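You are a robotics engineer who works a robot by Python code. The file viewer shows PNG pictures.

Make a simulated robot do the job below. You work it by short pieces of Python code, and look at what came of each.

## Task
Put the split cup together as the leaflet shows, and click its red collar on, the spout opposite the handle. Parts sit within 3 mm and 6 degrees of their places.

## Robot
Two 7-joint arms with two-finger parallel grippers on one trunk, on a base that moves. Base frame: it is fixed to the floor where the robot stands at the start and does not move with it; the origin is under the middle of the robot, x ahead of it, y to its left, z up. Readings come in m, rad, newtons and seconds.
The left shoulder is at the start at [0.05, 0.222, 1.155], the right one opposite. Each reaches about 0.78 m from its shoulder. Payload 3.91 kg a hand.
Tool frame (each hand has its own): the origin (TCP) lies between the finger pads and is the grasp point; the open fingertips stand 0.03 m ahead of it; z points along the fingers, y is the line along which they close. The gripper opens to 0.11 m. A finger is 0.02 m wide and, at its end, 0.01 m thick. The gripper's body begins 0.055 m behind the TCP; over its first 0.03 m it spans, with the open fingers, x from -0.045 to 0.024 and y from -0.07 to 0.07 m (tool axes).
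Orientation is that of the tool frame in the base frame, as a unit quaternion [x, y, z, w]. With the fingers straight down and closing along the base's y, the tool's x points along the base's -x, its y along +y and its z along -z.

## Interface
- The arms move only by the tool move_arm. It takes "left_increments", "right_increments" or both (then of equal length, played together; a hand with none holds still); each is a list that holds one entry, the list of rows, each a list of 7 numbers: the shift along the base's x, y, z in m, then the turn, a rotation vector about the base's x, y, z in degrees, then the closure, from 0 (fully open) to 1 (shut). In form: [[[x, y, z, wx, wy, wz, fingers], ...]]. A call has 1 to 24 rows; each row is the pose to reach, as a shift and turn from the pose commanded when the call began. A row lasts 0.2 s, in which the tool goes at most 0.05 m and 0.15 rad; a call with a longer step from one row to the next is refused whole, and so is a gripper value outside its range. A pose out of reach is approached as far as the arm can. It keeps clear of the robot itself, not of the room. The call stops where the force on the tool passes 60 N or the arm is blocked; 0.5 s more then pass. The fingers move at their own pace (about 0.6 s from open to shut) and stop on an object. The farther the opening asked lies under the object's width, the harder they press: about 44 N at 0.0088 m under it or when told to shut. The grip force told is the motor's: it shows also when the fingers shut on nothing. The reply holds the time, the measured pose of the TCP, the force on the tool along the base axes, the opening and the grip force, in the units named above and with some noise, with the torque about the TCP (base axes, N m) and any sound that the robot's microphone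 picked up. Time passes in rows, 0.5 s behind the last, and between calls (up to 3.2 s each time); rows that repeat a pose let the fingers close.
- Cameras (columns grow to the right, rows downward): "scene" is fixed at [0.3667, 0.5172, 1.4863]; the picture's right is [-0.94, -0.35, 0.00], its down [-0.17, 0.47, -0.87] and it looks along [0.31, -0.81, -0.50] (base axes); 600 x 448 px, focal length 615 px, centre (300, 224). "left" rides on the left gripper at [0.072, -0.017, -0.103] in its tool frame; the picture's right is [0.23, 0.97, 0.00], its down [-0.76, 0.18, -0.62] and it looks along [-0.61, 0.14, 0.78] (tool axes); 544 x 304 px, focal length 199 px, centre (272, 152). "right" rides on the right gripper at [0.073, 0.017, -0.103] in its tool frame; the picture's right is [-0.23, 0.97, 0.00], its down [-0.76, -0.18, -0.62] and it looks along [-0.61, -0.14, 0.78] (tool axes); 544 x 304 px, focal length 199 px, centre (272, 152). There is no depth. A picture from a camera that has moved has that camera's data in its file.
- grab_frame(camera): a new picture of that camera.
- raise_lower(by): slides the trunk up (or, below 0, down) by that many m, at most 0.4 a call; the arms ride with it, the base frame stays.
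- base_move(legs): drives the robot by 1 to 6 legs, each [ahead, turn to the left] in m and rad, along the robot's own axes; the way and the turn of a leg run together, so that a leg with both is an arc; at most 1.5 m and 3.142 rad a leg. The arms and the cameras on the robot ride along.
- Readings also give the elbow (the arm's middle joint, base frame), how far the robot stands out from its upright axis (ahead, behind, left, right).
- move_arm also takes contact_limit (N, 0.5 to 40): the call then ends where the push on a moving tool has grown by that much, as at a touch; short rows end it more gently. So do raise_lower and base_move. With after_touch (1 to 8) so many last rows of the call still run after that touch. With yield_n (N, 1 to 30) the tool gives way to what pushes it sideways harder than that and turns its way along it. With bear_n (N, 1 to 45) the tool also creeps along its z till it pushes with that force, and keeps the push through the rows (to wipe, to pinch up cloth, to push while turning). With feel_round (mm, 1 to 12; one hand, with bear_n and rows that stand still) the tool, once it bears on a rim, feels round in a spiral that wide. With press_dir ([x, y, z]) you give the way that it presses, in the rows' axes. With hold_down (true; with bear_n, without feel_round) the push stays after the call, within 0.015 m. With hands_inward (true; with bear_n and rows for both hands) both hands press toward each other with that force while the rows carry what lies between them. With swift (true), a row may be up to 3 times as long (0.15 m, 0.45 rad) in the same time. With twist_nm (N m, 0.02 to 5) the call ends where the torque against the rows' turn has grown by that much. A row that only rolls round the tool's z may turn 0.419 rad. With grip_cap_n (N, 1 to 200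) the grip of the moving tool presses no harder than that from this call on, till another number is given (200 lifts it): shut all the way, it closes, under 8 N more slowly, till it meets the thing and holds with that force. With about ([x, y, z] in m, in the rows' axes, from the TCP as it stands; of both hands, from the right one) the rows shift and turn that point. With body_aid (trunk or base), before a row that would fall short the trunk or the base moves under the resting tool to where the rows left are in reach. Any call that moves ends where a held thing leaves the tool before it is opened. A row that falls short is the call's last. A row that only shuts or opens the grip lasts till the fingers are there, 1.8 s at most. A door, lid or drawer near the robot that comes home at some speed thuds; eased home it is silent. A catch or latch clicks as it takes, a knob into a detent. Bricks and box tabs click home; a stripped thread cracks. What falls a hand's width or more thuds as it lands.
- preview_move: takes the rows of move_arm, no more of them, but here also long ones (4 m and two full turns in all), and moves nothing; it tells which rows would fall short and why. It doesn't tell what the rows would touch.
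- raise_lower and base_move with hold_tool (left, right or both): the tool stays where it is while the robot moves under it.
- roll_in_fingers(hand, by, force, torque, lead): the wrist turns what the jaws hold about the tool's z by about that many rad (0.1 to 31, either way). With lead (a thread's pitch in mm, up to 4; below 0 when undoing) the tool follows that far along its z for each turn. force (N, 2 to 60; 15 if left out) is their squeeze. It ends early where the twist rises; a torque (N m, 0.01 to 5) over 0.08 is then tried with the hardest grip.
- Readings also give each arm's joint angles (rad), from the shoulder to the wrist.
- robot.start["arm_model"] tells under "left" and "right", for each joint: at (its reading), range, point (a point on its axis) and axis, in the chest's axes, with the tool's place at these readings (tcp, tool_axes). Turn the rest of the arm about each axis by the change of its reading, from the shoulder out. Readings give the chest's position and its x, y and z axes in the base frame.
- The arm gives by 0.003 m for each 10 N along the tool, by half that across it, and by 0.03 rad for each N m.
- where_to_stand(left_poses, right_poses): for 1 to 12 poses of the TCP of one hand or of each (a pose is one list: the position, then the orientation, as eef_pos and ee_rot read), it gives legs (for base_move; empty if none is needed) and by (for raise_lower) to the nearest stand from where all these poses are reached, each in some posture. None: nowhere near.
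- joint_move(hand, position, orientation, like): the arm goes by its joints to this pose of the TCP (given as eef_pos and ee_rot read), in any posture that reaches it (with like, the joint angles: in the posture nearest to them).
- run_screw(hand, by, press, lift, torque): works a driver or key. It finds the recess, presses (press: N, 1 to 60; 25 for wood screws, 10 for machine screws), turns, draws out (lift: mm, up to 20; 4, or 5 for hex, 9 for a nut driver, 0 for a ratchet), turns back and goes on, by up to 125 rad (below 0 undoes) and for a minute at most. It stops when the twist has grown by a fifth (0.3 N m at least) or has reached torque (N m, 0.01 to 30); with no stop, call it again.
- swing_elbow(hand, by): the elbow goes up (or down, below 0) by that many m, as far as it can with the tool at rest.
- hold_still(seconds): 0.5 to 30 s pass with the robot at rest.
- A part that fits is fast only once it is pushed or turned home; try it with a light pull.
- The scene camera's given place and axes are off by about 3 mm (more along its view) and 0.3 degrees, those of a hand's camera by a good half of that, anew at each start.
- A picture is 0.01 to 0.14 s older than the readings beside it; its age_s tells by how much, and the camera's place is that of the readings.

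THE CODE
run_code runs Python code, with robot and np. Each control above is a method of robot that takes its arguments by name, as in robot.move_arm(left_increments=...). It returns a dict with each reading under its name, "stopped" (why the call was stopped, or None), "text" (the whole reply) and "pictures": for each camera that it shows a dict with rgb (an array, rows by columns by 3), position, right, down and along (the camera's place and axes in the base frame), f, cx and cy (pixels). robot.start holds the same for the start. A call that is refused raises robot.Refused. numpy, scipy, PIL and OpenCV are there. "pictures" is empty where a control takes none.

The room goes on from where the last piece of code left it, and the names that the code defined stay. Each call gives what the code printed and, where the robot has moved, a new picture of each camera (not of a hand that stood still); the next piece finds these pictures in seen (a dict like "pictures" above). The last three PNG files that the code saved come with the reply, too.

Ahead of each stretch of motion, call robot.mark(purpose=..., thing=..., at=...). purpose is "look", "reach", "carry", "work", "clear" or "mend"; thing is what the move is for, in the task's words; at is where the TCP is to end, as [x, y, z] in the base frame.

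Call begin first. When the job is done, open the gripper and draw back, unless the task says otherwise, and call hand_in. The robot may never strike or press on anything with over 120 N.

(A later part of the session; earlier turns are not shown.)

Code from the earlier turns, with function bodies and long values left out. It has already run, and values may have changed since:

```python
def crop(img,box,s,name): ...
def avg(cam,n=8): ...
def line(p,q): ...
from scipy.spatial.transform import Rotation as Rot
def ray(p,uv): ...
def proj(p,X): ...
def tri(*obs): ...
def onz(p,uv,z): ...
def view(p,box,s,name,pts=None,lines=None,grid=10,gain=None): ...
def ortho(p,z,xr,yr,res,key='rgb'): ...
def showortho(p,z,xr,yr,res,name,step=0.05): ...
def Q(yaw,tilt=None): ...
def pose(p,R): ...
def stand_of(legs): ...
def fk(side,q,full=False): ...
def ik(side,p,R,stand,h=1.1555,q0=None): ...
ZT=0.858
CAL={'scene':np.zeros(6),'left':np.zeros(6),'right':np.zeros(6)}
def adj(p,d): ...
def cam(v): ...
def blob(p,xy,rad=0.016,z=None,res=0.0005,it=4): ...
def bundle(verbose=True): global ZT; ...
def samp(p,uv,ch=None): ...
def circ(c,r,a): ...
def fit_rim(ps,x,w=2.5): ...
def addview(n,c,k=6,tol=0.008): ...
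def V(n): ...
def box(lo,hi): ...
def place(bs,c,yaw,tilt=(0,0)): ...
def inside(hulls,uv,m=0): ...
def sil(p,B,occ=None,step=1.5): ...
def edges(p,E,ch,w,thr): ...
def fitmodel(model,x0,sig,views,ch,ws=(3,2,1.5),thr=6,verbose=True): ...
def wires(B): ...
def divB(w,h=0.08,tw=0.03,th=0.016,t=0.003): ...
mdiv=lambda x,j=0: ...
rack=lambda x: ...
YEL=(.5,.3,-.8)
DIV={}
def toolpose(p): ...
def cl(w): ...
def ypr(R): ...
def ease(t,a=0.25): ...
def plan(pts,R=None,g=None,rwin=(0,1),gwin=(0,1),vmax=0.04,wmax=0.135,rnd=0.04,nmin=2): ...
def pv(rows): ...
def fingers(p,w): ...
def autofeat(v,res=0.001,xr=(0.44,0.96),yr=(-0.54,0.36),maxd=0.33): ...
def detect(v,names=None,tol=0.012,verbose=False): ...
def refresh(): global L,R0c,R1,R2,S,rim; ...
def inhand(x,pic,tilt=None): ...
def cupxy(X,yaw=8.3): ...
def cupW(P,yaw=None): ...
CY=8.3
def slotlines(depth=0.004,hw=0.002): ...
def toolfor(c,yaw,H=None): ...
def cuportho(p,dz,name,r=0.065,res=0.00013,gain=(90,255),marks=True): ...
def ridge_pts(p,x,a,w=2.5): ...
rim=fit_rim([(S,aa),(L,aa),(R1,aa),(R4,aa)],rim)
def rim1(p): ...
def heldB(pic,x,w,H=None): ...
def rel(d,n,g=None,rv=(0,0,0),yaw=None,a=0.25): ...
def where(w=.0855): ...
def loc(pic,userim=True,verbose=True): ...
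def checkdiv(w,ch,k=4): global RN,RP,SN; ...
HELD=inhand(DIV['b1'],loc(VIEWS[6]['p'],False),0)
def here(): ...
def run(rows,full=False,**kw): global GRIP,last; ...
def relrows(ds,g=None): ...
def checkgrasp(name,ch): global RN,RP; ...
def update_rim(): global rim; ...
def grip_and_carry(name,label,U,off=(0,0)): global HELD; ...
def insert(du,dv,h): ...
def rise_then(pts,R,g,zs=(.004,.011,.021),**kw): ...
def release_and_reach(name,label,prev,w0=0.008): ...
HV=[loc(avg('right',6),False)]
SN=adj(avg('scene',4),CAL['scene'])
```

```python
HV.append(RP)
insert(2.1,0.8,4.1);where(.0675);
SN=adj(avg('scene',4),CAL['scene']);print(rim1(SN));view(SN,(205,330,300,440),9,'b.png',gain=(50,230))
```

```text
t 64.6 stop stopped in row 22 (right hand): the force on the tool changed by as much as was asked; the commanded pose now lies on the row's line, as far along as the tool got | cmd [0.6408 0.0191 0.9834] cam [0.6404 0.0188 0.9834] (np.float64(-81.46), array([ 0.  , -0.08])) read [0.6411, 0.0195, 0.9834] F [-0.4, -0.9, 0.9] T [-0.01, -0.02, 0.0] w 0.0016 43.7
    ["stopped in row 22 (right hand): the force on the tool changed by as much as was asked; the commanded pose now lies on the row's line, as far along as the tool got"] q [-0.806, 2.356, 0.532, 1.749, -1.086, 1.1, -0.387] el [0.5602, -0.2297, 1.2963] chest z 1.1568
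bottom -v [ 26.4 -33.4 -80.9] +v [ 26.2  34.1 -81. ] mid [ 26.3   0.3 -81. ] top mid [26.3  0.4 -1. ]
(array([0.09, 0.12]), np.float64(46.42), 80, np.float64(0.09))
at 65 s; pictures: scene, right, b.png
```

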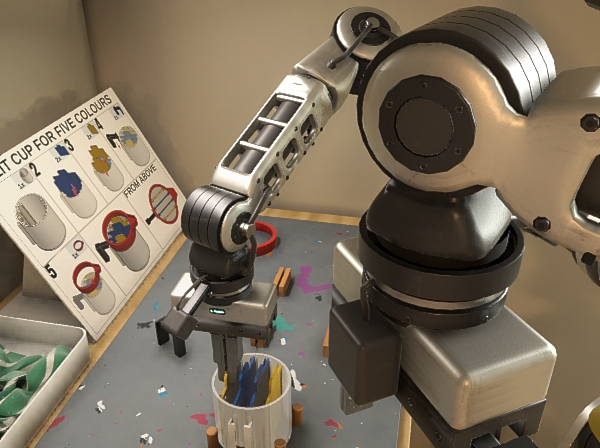

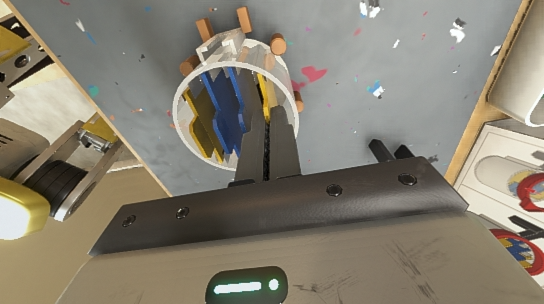

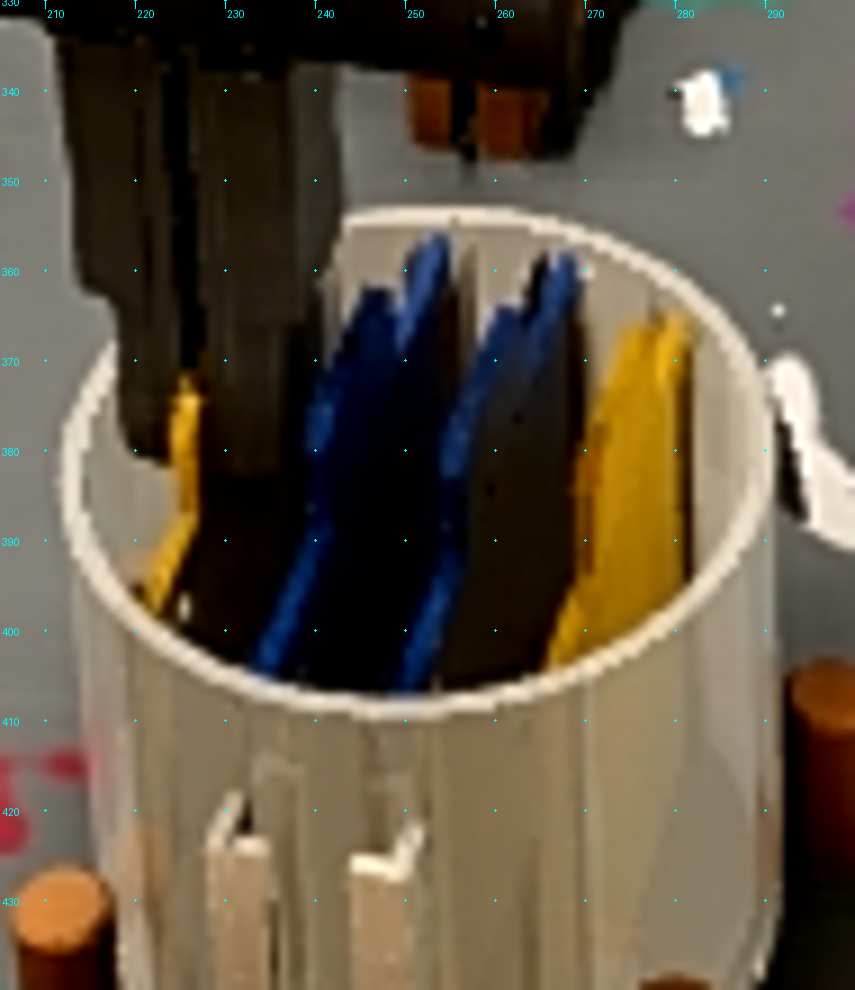

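```python
S=V('S0');R4=V('R4');HVc=[adj(p,CAL['right']) for p in HV]
g0=onz(S,(180.3,353.5),ZT);p0=onz(S,(164,341.7),ZT);print(g0,p0,np.degrees(np.arctan2(*(g0-p0)[1::-1])),np.linalg.norm(g0-p0))
def hanB(wp,tp,hp,wb,hb0,hb1,wg,l0,l1): return [box((-wp/2,-tp/2,0),(wp/2,tp/2,hp)),box((-wb/2,0,hb0),(wb/2,l0+.001,hb1)),box((-wg/2,l0,0),(wg/2,l1,hb1))]
mhan=lambda x,j=0:place(hanB(*x[4:]),x[:3],x[3])
DARK=(-.33,-.33,-.33)
x0=[*p0,np.degrees(np.arctan2(*(g0-p0)[1::-1]))-90,.019,.004,.04,.01,.028,.038,.012,.038,.05]
HAN=fitmodel(mhan,x0,[.003,.003,.0003,5,.003,.002,.004,.003,.004,.004,.003,.004,.004],[(p,None) for p in [S,R4]+HVc],DARK,ws=(4,3,2,1.5,1.2),thr=10)
view(S,(140,305,200,365),13,'a.png',lines=wires(mhan(HAN)))
view(HVc[0],(400,120,490,180),12,'b.png',lines=wires(mhan(HAN)),gain=(0,170))
view(HVc[1],(340,95,410,145),14,'c.png',lines=wires(mhan(HAN)),gain=(0,170))
```

```text
[ 0.7763 -0.0768  0.8668] [ 0.813  -0.0914  0.8668] 158.32972646274385 0.03946724720204976
 fit [ 0.811  -0.0886  0.8672 69.1698  0.0193  0.0027  0.0457  0.0093  0.0344  0.0446  0.0124  0.0329  0.0443] +- [0.0002 0.0002 0.0002 0.2183 0.0003 0.0005 0.0004 0.0004 0.0009 0.0003 0.0002 0.0004 0.0003] [(78, np.float64(0.1), np.float64(0.02)), (65, np.float64(0.1), np.float64(-0.0)), (98, np.float64(0.1), np.float64(-0.01)), (65, np.float64(0.1), np.float64(0.01))]
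at 65 s; pictures: a.png, b.png, c.png
```

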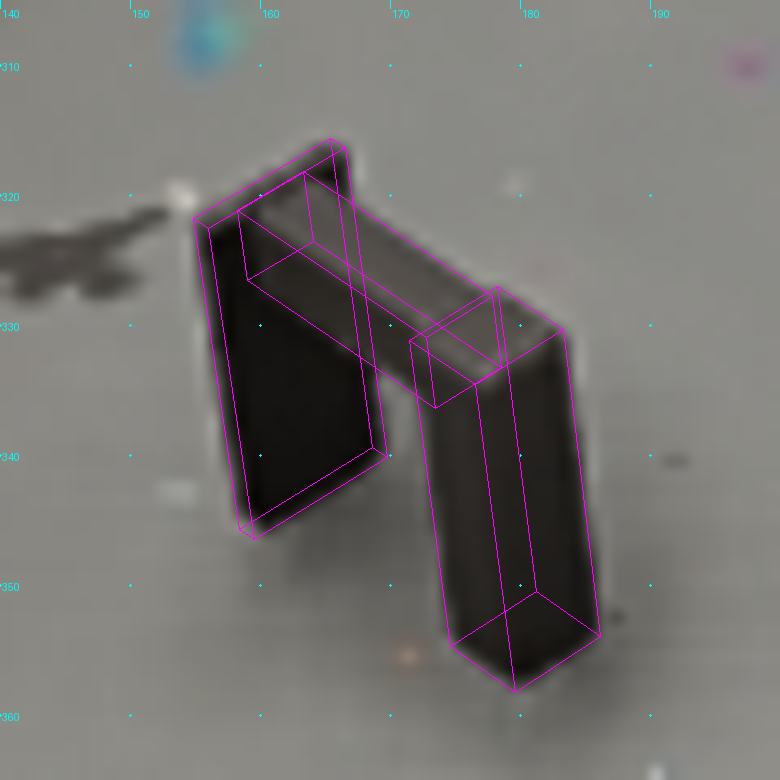

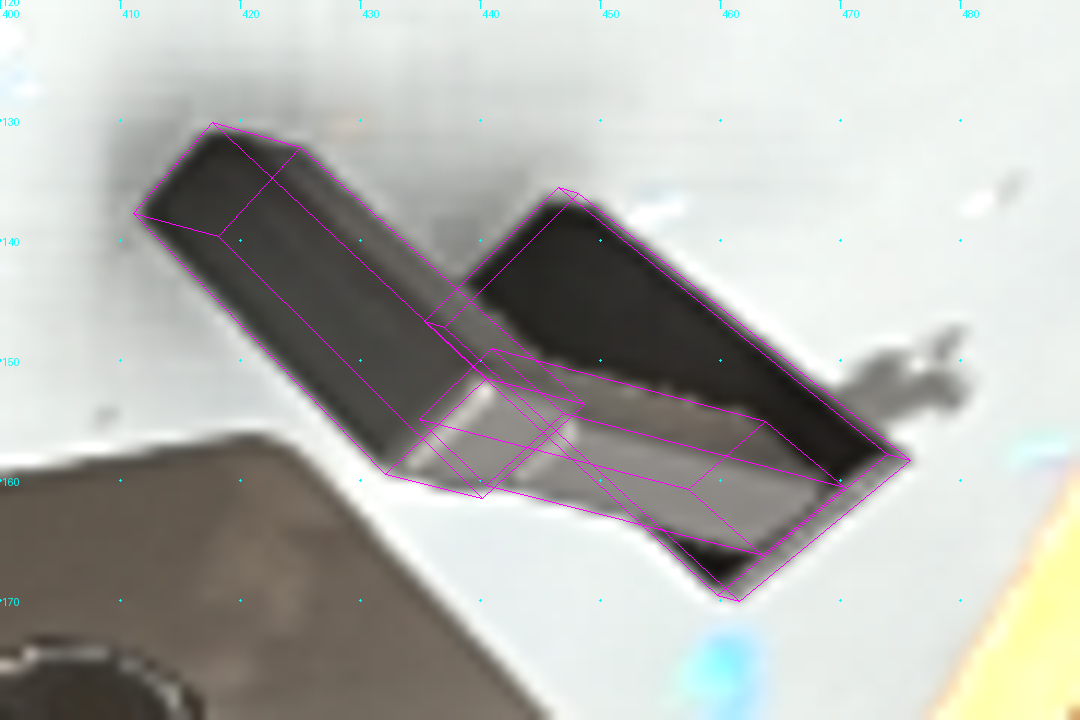

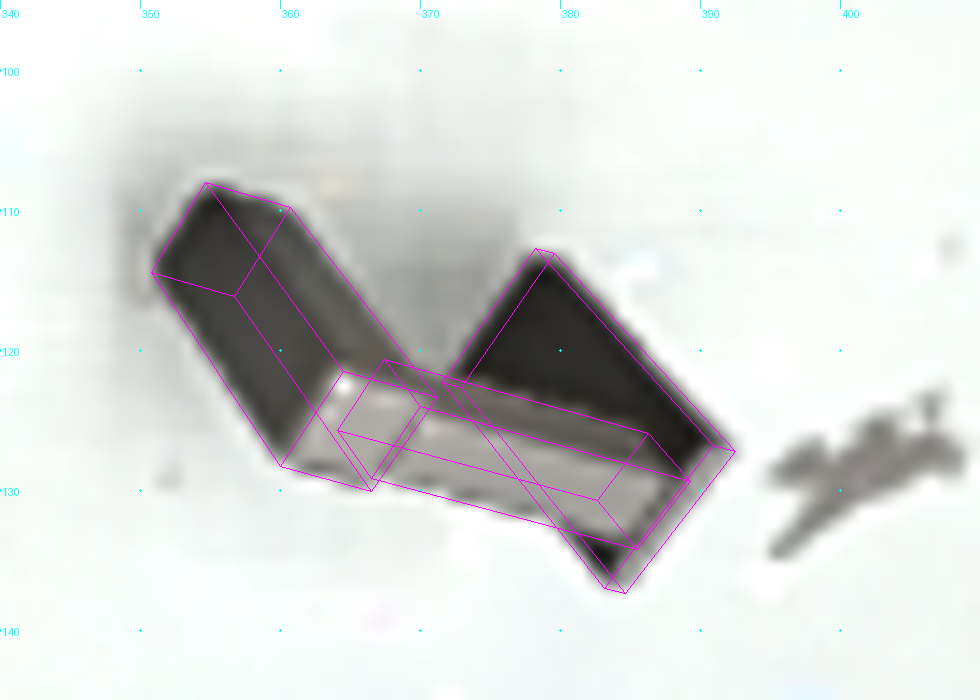

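```python
def hanW(P,x=None):
    x=HAN if x is None else x
    return Rot.from_euler('z',x[3],degrees=True).apply(P)+x[:3]
hg=hanW([0,0.0205,0.0585]);print(hg)
p0,_=here()
robot.mark(purpose='clear',thing='second yellow divider',at=[p0[0],p0[1],p0[2]+0.02])
run([[0,0,0,0,0,0,cl(0.008)]])
robot.mark(purpose='reach',thing='handle',at=list(map(float,hg)))
rows=rise_then([[p0[0],p0[1],1.05],[hg[0],hg[1],1.02],hg+[0,0,.016]],Q(HAN[3]-90),cl(0.034),gwin=(0.2,0.6),rwin=(0.08,0.85),rnd=0.04,vmax=0.035)
e=rows[-1];rows+=[[e[0],e[1],e[2]-dz,*e[3:6],cl(w)] for dz,w in ((.007,.034),(.012,.032),(.015,.028),(.016,.026))]
pr=robot.preview_move(right_increments=[rows])['text'];print(len(rows),pr)
if 'every row' in pr:
    run(rows)
    RP=loc(avg('right',4),False);RN=adj(RP,CAL['right']);t,R=toolpose(RP)
    print('tool in handle frame',(Rot.from_euler('z',-HAN[3],degrees=True).apply(t-HAN[:3])*1000).round(1),ypr(Rot.from_matrix(R)))
    view(RN,(205,40,335,160),8,'a.png',lines=wires(mhan(HAN)),gain=(0,170))
    update_rim();SN=adj(avg('scene',4),CAL['scene']);view(SN,(130,280,300,440),6,'b.png',gain=(0,230))
```

```text
[ 0.7918 -0.0813  0.9257]
t 65.1 stop None | cmd [0.6408 0.0191 0.9834] cam [0.6404 0.0188 0.9833] (np.float64(-81.46), array([ 0.  , -0.07])) read [0.6411, 0.0194, 0.9834] F [0.1, -0.3, -0.3] T [0.01, 0.01, -0.02] w 0.0074 0.0
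    ['right_mean force: [0.29, -0.06, 0.02]'] q [-0.806, 2.356, 0.532, 1.749, -1.086, 1.1, -0.387] el [0.5602, -0.2297, 1.2963] chest z 1.1569
19 every row is in reach
t 69.2 stop None | cmd [ 0.7918 -0.0813  0.9257] cam [ 0.7921 -0.0811  0.9233] (np.float64(-20.99), array([-0.05,  0.22])) read [0.7931, -0.0813, 0.9236] F [-0.1, 0.3, -0.5] T [0.02, 0.0, 0.02] w 0.0276 0.1
    [] q [-1.094, 2.225, 0.517, 1.169, -0.995, 1.121, -2.049] el [0.588, -0.2468, 1.2295] chest z 1.1575
loc 7 [ 0.45  1.41  2.03 -0.91  0.09  0.82]
tool in handle frame [ 0.2 17.9 55.4] (np.float64(-21.02), array([-0.05,  0.16]))
rim shift (array([0.05, 0.18]), np.float64(46.46), 90, np.float64(0.1))
at 69 s; pictures: scene, right, a.png, b.png
```

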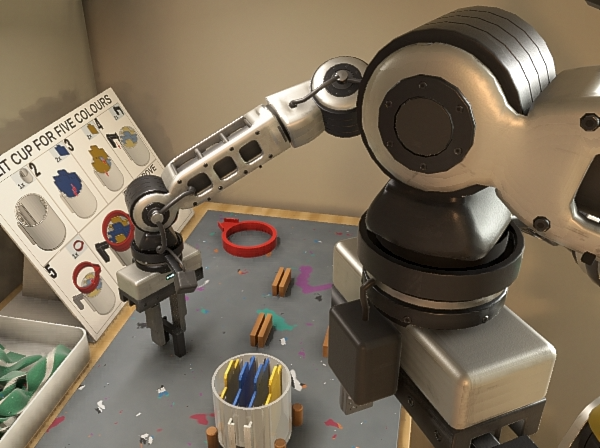

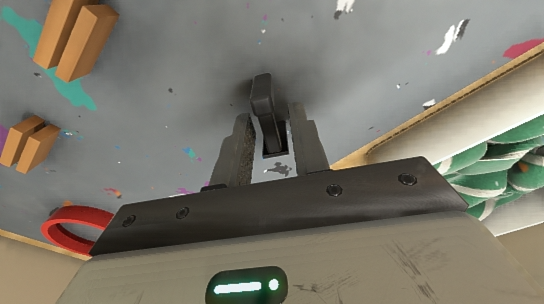

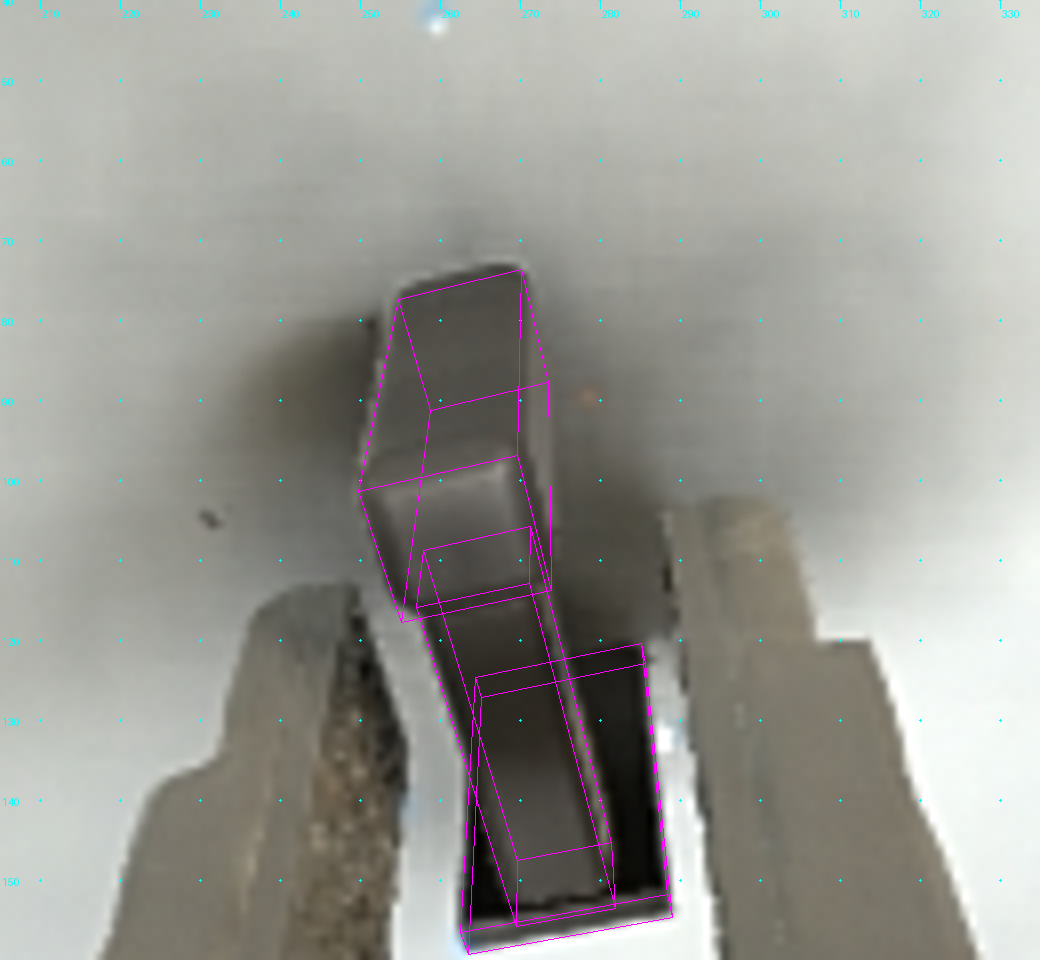

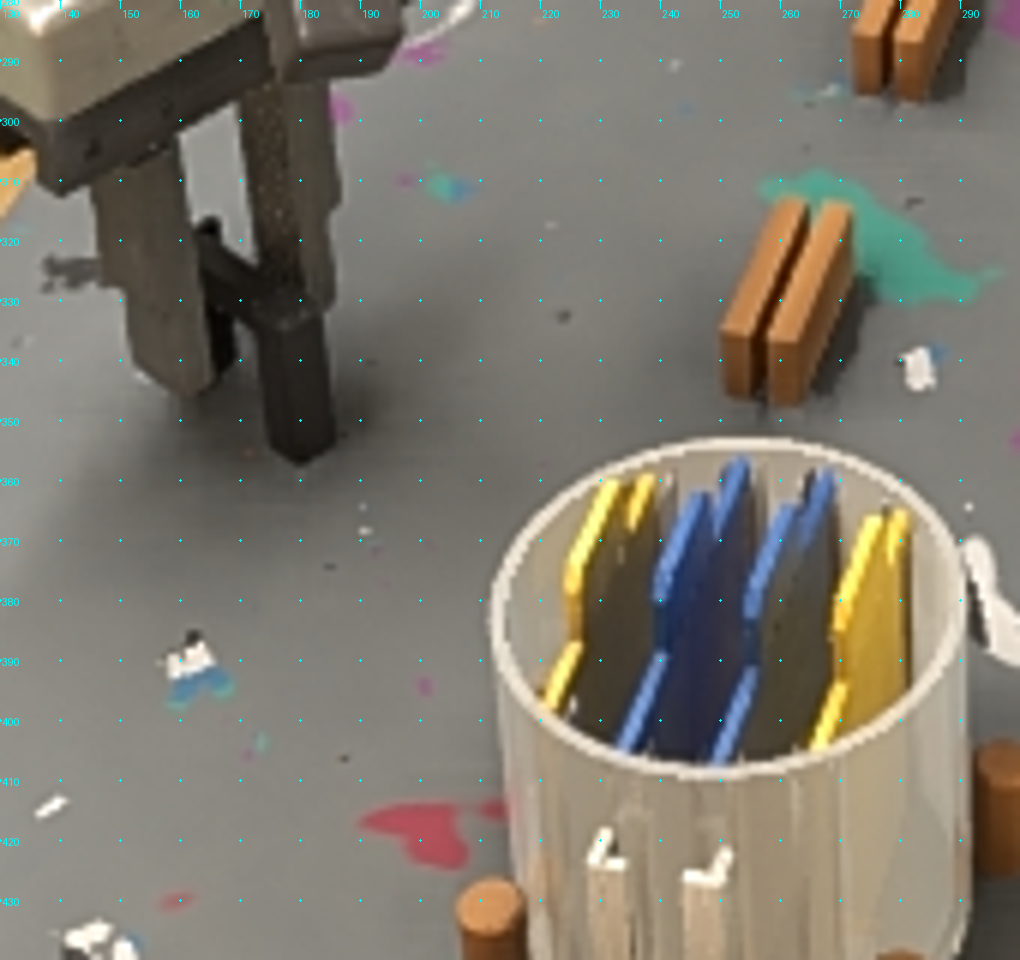

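```python
HV.append(RP);HVc.append(RN)
fo=fingers(RP,0.026)
HAN=fitmodel(mhan,HAN,[.003,.003,.0003,5,.003,.002,.004,.003,.004,.004,.003,.004,.004],[(p,None) for p in [S,R4]+HVc[:2]]+[(RN,fo)],DARK,ws=(2,1.5,1.2),thr=10)
run([[0,0,0,0,0,0,cl(0.017)],[0,0,0,0,0,0,1.0]])
RP=loc(avg('right',6),False);RN=adj(RP,CAL['right']);t,R=toolpose(RP)
print('tool in handle frame',(Rot.from_euler('z',-HAN[3],degrees=True).apply(t-HAN[:3])*1000).round(1),ypr(Rot.from_matrix(R)))
view(RN,(205,40,335,170),8,'a.png',lines=wires(mhan(HAN)),gain=(0,150))
SN=adj(avg('scene',4),CAL['scene']);view(SN,(135,295,205,365),12,'b.png',lines=wires(mhan(HAN)),gain=(0,170))
cuportho(HVc[0],-.02,'c.png')
```

```text
fit [ 0.8107 -0.0885  0.8673 69.181   0.0197  0.0022  0.0459  0.009   0.0393  0.0448  0.0123  0.0326  0.0441] +- [0.0001 0.0001 0.0002 0.1577 0.0002 0.0004 0.0003 0.0002 0.0014 0.0003 0.0001 0.0003 0.0002] [(79, np.float64(0.11), np.float64(-0.0)), (63, np.float64(0.09), np.float64(-0.0)), (97, np.float64(0.1), np.float64(0.0)), (63, np.float64(0.08), np.float64(-0.0)), (77, np.float64(0.13), np.float64(0.01))]
t 70.1 stop None | cmd [ 0.7918 -0.0813  0.9257] cam [ 0.7921 -0.081   0.9232] (np.float64(-20.98), array([-0.03,  0.21])) read [0.7932, -0.0812, 0.9235] F [0.3, -0.1, 0.8] T [-0.03, -0.01, 0.03] w 0.0087 44.5
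    ['right_mean force: [0.31, -0.14, -0.05]'] q [-1.094, 2.225, 0.517, 1.171, -0.995, 1.121, -2.049] el [0.588, -0.2468, 1.2295] chest z 1.1575
loc 7 [ 0.52  1.42  2.12 -0.83  0.2   0.99]
tool in handle frame [ 0.3 17.5 55.2] (np.float64(-21.01), array([-0.02,  0.15]))
at 70 s; pictures: scene, right, a.png, b.png, c.png
```

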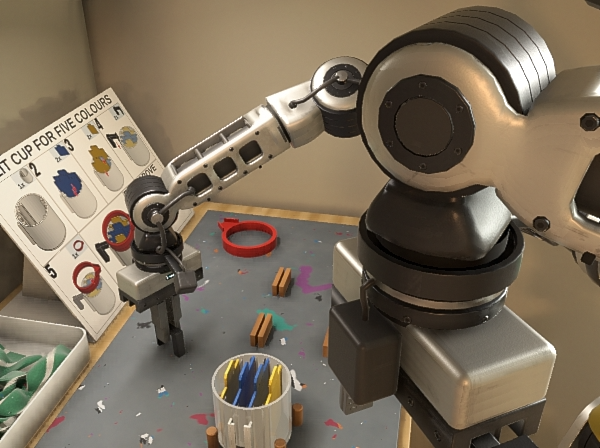

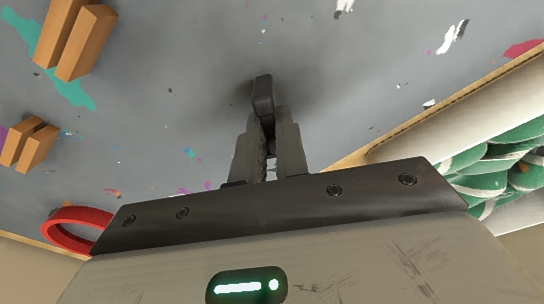

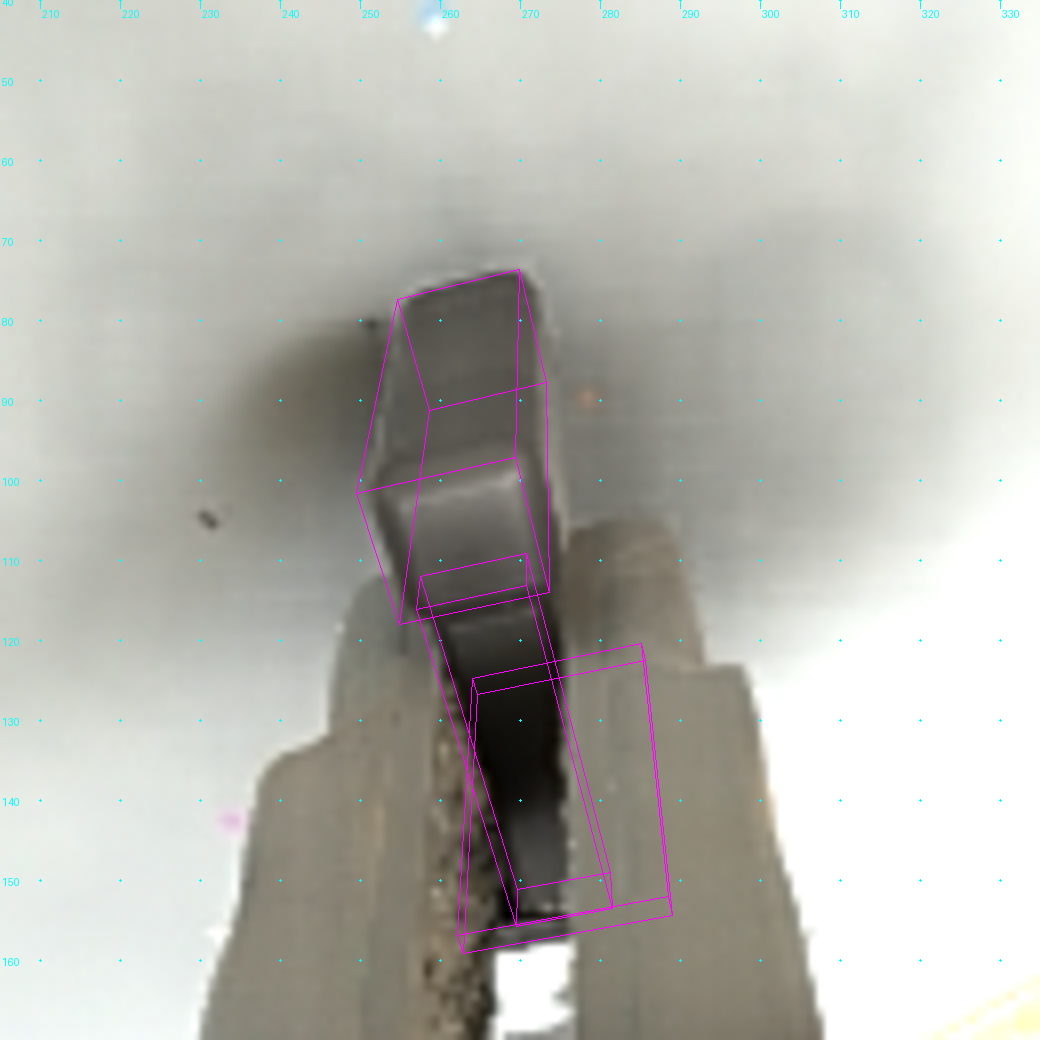

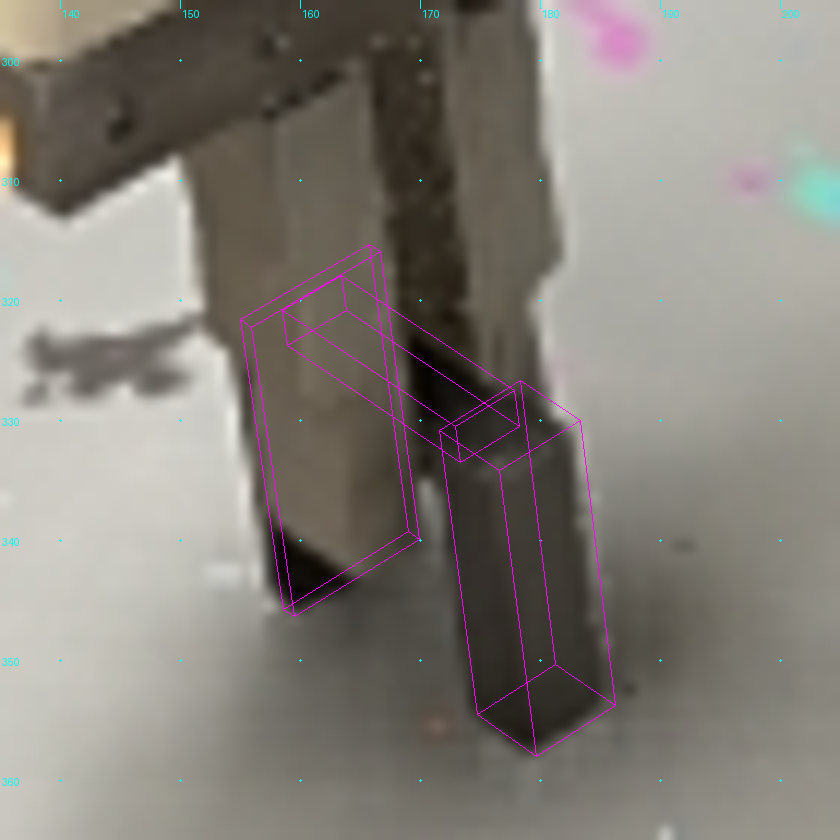

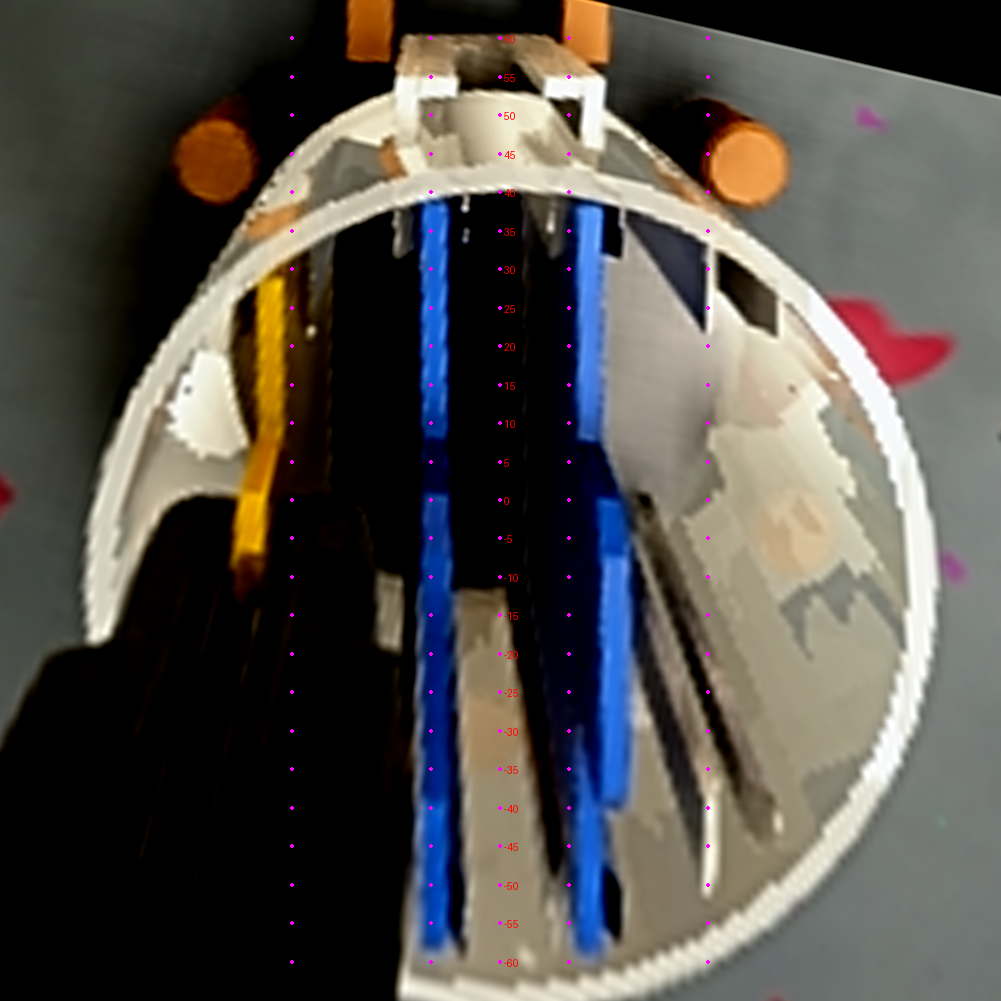

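```python
HD=[.0198,.003,.046,.0095,.035,.0448,.0122,.0326,.0442]
def heldH(pic,x,H=None):
    H=HELD if H is None else H
    tp,tR=toolpose(pic);piv=np.array([0,0.0175,0.04]);D=Rot.from_rotvec(np.radians(x[3:6]))
    return np.array([(H[1].apply(D.apply(b-piv)+piv+x[:3])+H[0])@tR.T+tp for b in hanB(*HD)])
h=HAN.copy();h[:3]=hanW([0.0009,0,0]);h[2]=ZT
HELD=inhand(h,RP,0);print(HELD[0]);HG=RP
tp,TR=toolfor(cupW([0,0.0535,-0.012]),CY);p0,_=here();print(tp,ypr(TR))
dz=tp[2]-rim[2];vdir=cupW([0,1,0])-rim[:3]
rows=plan([[p0[0],p0[1],tp[2]],cupW([0.075,0.105,dz+.012]),cupW([0,0.1,dz+.008]),tp+vdir*.009+[0,0,.003]],TR,rwin=(0.1,0.8),rnd=0.05,vmax=0.036)
e=np.array(rows[-1]);rows+=[[*map(float,e[:3]-(vdir*.009+[0,0,.003])*k),*map(float,e[3:])] for k in (.45,.75,.93,1)]
pr=robot.preview_move(right_increments=[rows])['text'];print(len(rows),pr)
if 'every row' in pr:
    robot.mark(purpose='carry',thing='handle',at=list(map(float,tp-vdir*.0035-[0,0,.054])));run(rows)
def checkhan():
    global RP,RN,SN
    RP=loc(avg('right',6));RN=adj(RP,CAL['right']);SN=adj(avg('scene',6),CAL['scene'])
    B=heldH(RP,np.zeros(6));c=cupxy(B[0],CY)
    print('plate bottom -u',c[[0,2]].mean(0).round(1),'+u',c[[4,6]].mean(0).round(1),'mid',c[[0,2,4,6]].mean(0).round(1),'top',c[[1,3,5,7]].mean(0).round(1),'rim',rim1(SN))
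    RL=[cupW([[s*a/1000,b/1000,-.02] for a,b in [(10.6,47),(10.6,52.3),(5.6,52.3),(5.6,55.2),(13.5,55.2),(13.5,46)]]) for s in (1,-1)]
    view(RN,(225,55,325,165),10,'a.png',lines=wires(B[[0,2]])+RL,gain=(0,230))
    view(SN,(210,375,285,448),13,'b.png',lines=wires(B[[0,2]])+RL,gain=(0,230))
checkhan()
```

```text
[-0.0176  0.0007  0.0556]
[0.6039 0.0863 0.996 ] (np.float64(-81.89), array([0.12, 0.09]))
19 every row is in reach
t 74.2 stop None | cmd [0.6039 0.0863 0.996 ] cam [0.6044 0.0862 0.9943] (np.float64(-82.05), array([0.14, 0.27])) read [0.6067, 0.0856, 0.9956] F [1.2, 0.4, -0.6] T [-0.01, 0.01, 0.03] w 0.0087 44.1
    [] q [-0.986, 2.457, 0.826, 1.679, -1.133, 1.208, -0.204] el [0.5713, -0.1836, 1.2773] chest z 1.1576
loc 15 [ 0.84 -0.39 -0.87 -0.    1.33 -0.15]
plate bottom -u [ -8.4  53.9 -13.2] +u [ 11.4  53.9 -13.2] mid [  1.5  53.9 -13.2] top [ 1.6 53.9 32.8] rim (array([-0.42,  0.08]), np.float64(46.17), 48, np.float64(0.19))
at 74 s; pictures: scene, right, a.png, b.png
```

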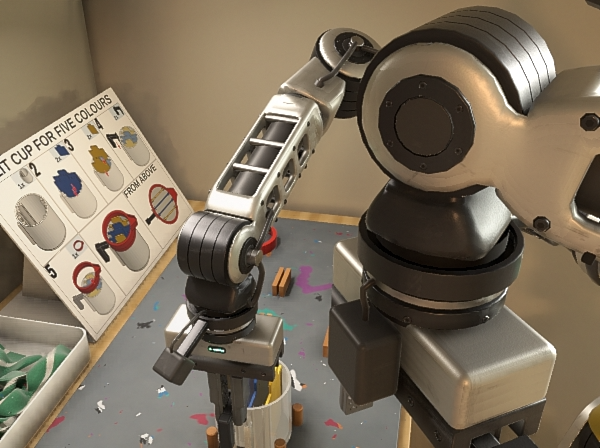

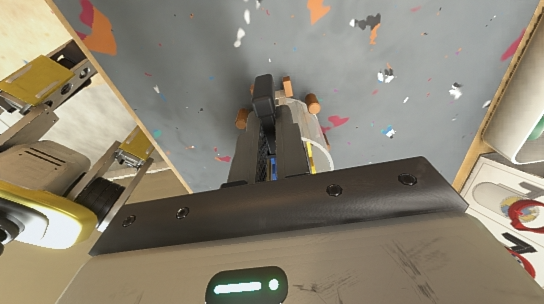

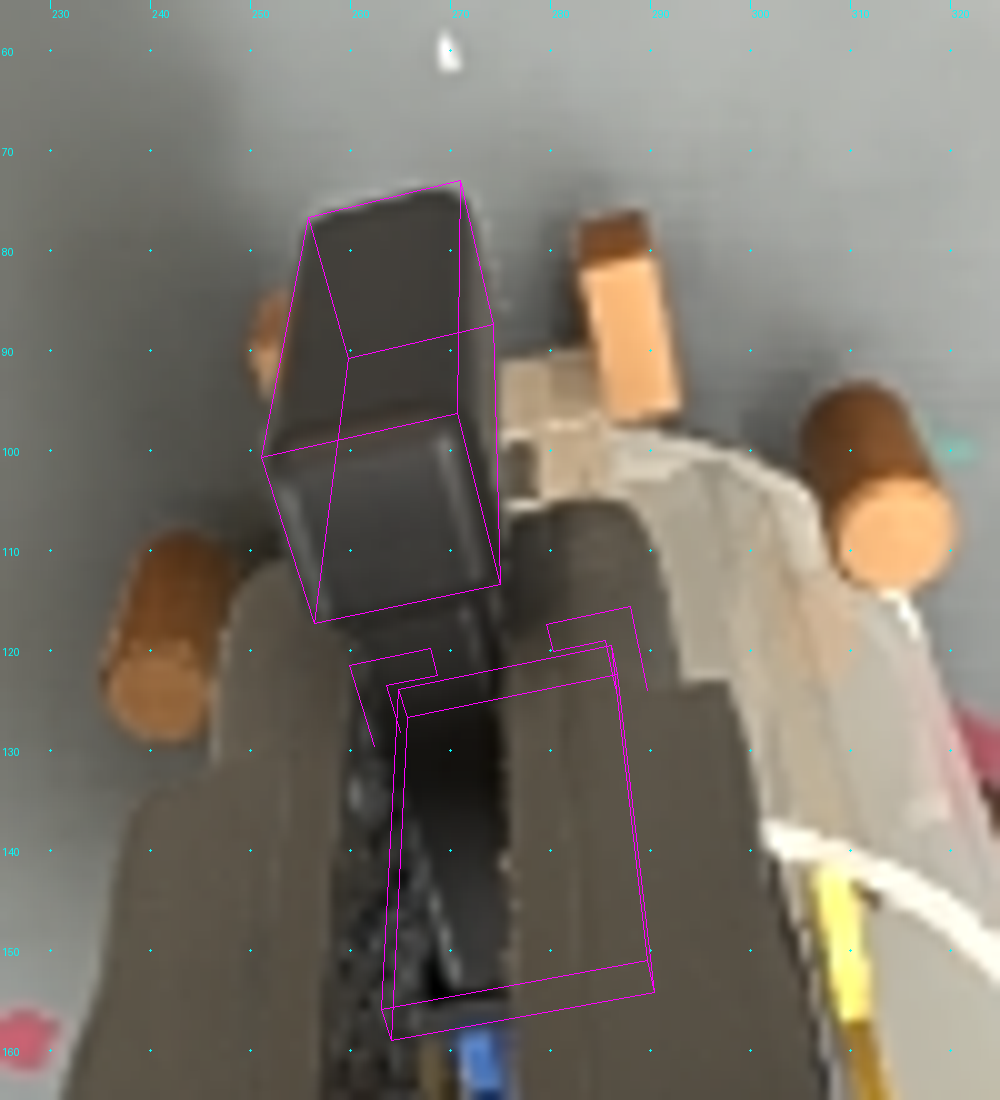

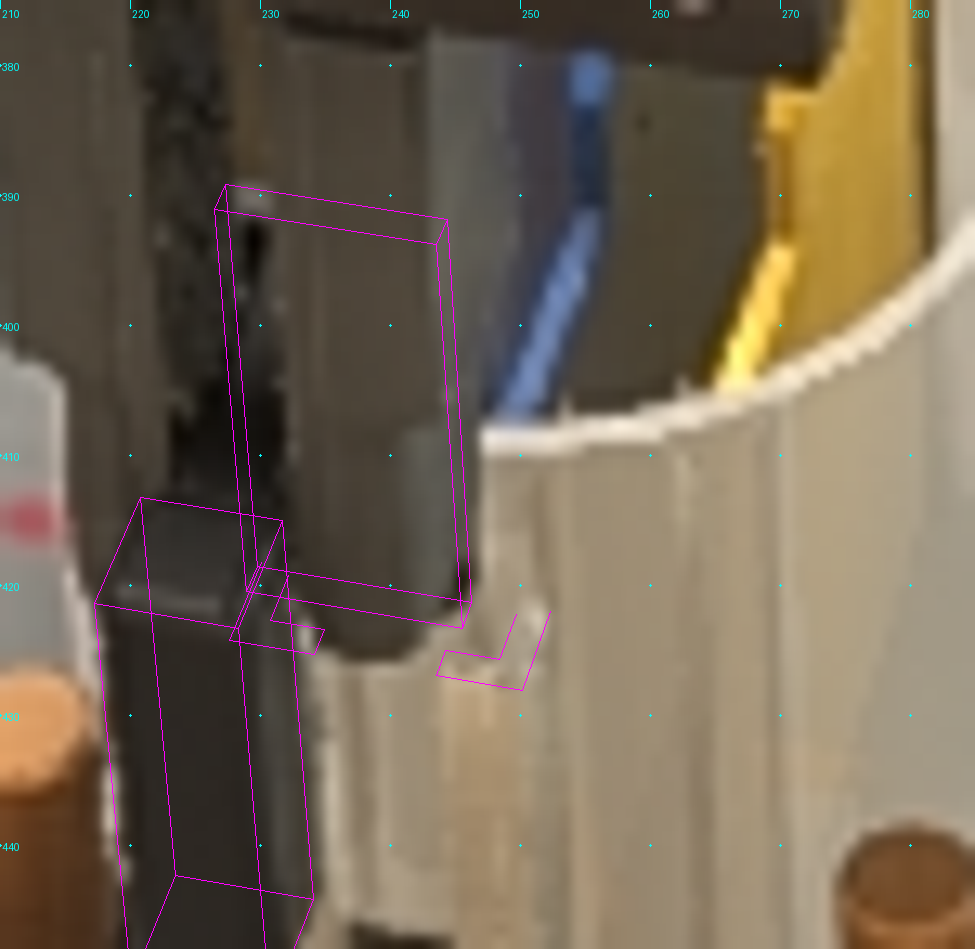

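```python
run(rel([-0.8,-3.7,-3],4));checkhan()
```

```text
t 75.1 stop None | cmd [0.6037 0.0825 0.993 ] cam [0.6044 0.0832 0.9926] (np.float64(-82.0), array([0.26, 0.27])) read [0.6076, 0.0823, 0.9933] F [0.7, -0.2, 0.4] T [0.01, 0.03, -0.01] w 0.0087 43.9
    [] q [-0.981, 2.445, 0.817, 1.696, -1.14, 1.199, -0.201] el [0.572, -0.1897, 1.2772] chest z 1.1576
loc 15 [ 0.72 -0.18 -0.23 -0.71 -0.51 -0.01]
plate bottom -u [ -9.4  50.6 -15.3] +u [ 10.4  50.5 -15.3] mid [  0.5  50.5 -15.3] top [ 0.6 50.4 30.7] rim (array([ 1.04, -0.02]), np.float64(47.31), 45, np.float64(0.21))
at 75 s; pictures: scene, right, a.png, b.png
```

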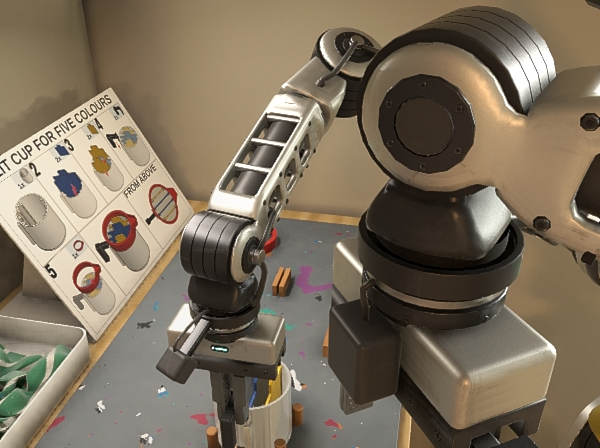

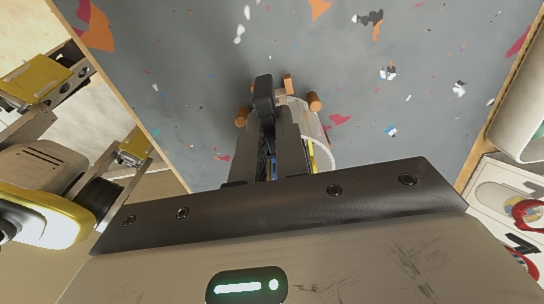

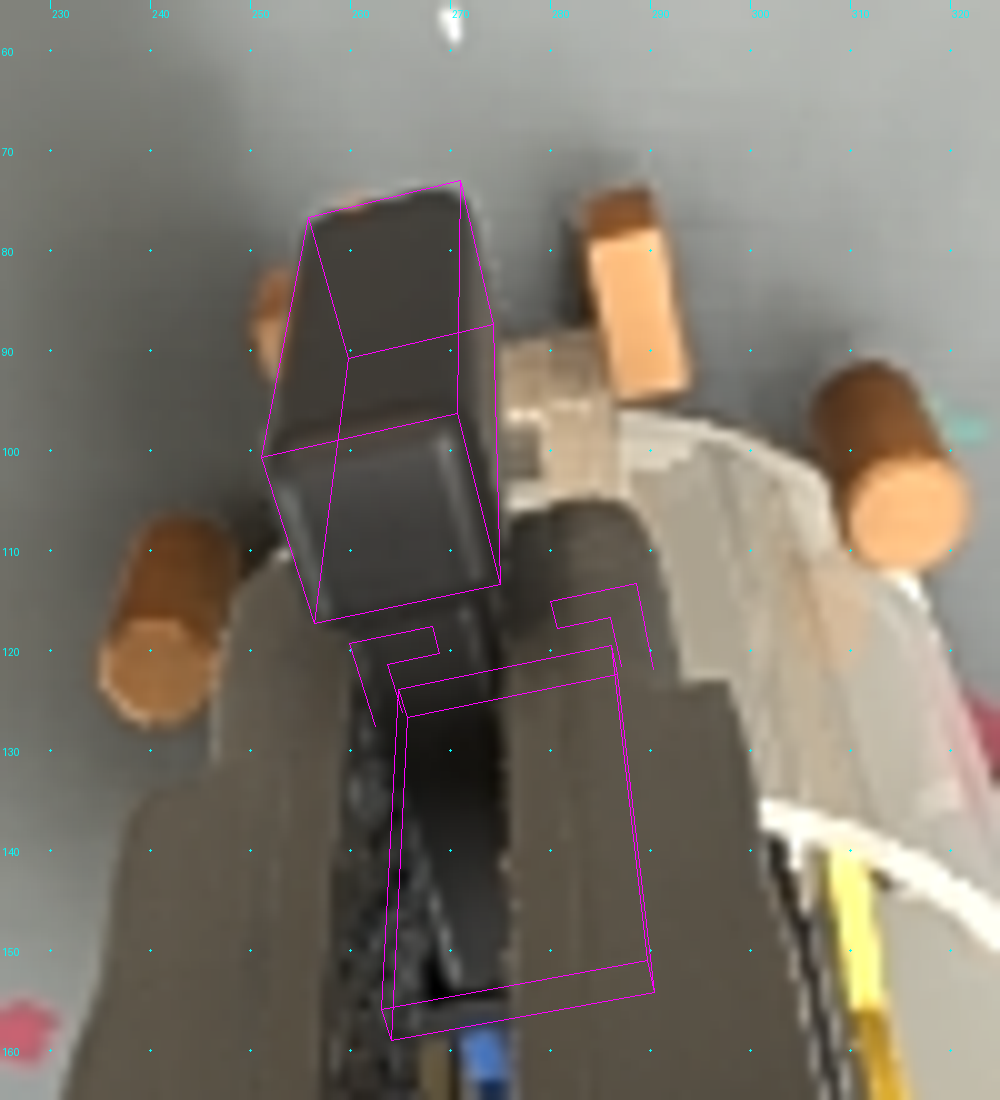

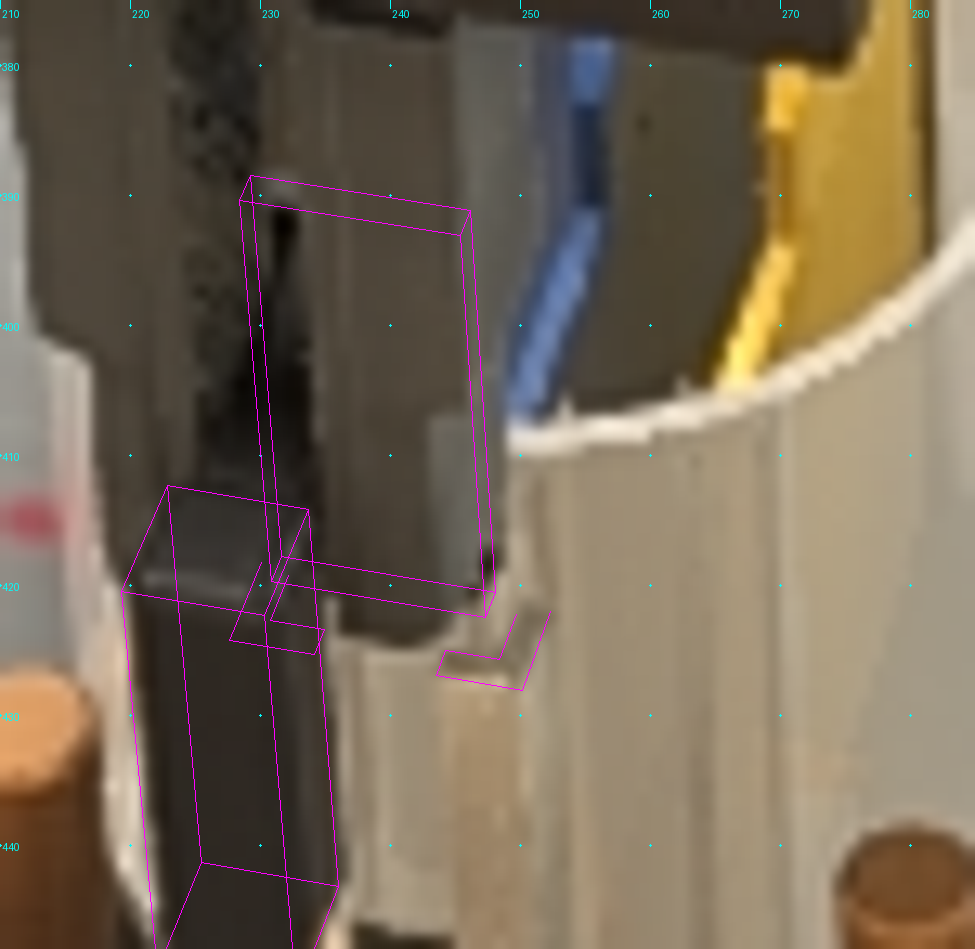

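```python
run(relrows([[0,-.5,-z] for z in (2,4,6,8,11,15,19)]),contact_limit=4);checkhan()
```

```text
t 77.2 stop stopped in row 7 (right hand): the force on the tool changed by as much as was asked; the commanded pose now lies on the row's line, as far along as the tool got | cmd [0.6053 0.0823 0.977 ] cam [0.6046 0.0821 0.9773] (np.float64(-81.92), array([0.26, 0.28])) read [0.606, 0.0825, 0.9768] F [-1.3, 2.3, 0.2] T [0.11, 0.04, -0.03] w 0.0087 43.6
    ["stopped in row 7 (right hand): the force on the tool changed by as much as was asked; the commanded pose now lies on the row's line, as far along as the tool got"] q [-1.007, 2.449, 0.799, 1.702, -1.159, 1.159, -0.194] el [0.578, -0.1889, 1.2725] chest z 1.1576
loc 16 [ 0.89 -1.25 -0.23 -0.57 -2.46 -0.17]
plate bottom -u [ -9.4  50.3 -31.3] +u [ 10.4  50.3 -31.3] mid [  0.5  50.3 -31.3] top [ 0.8 50.2 14.7] rim (array([ 0.4 , -0.73]), np.float64(46.88), 63, np.float64(0.39))
at 77 s; pictures: scene, right, a.png, b.png
```

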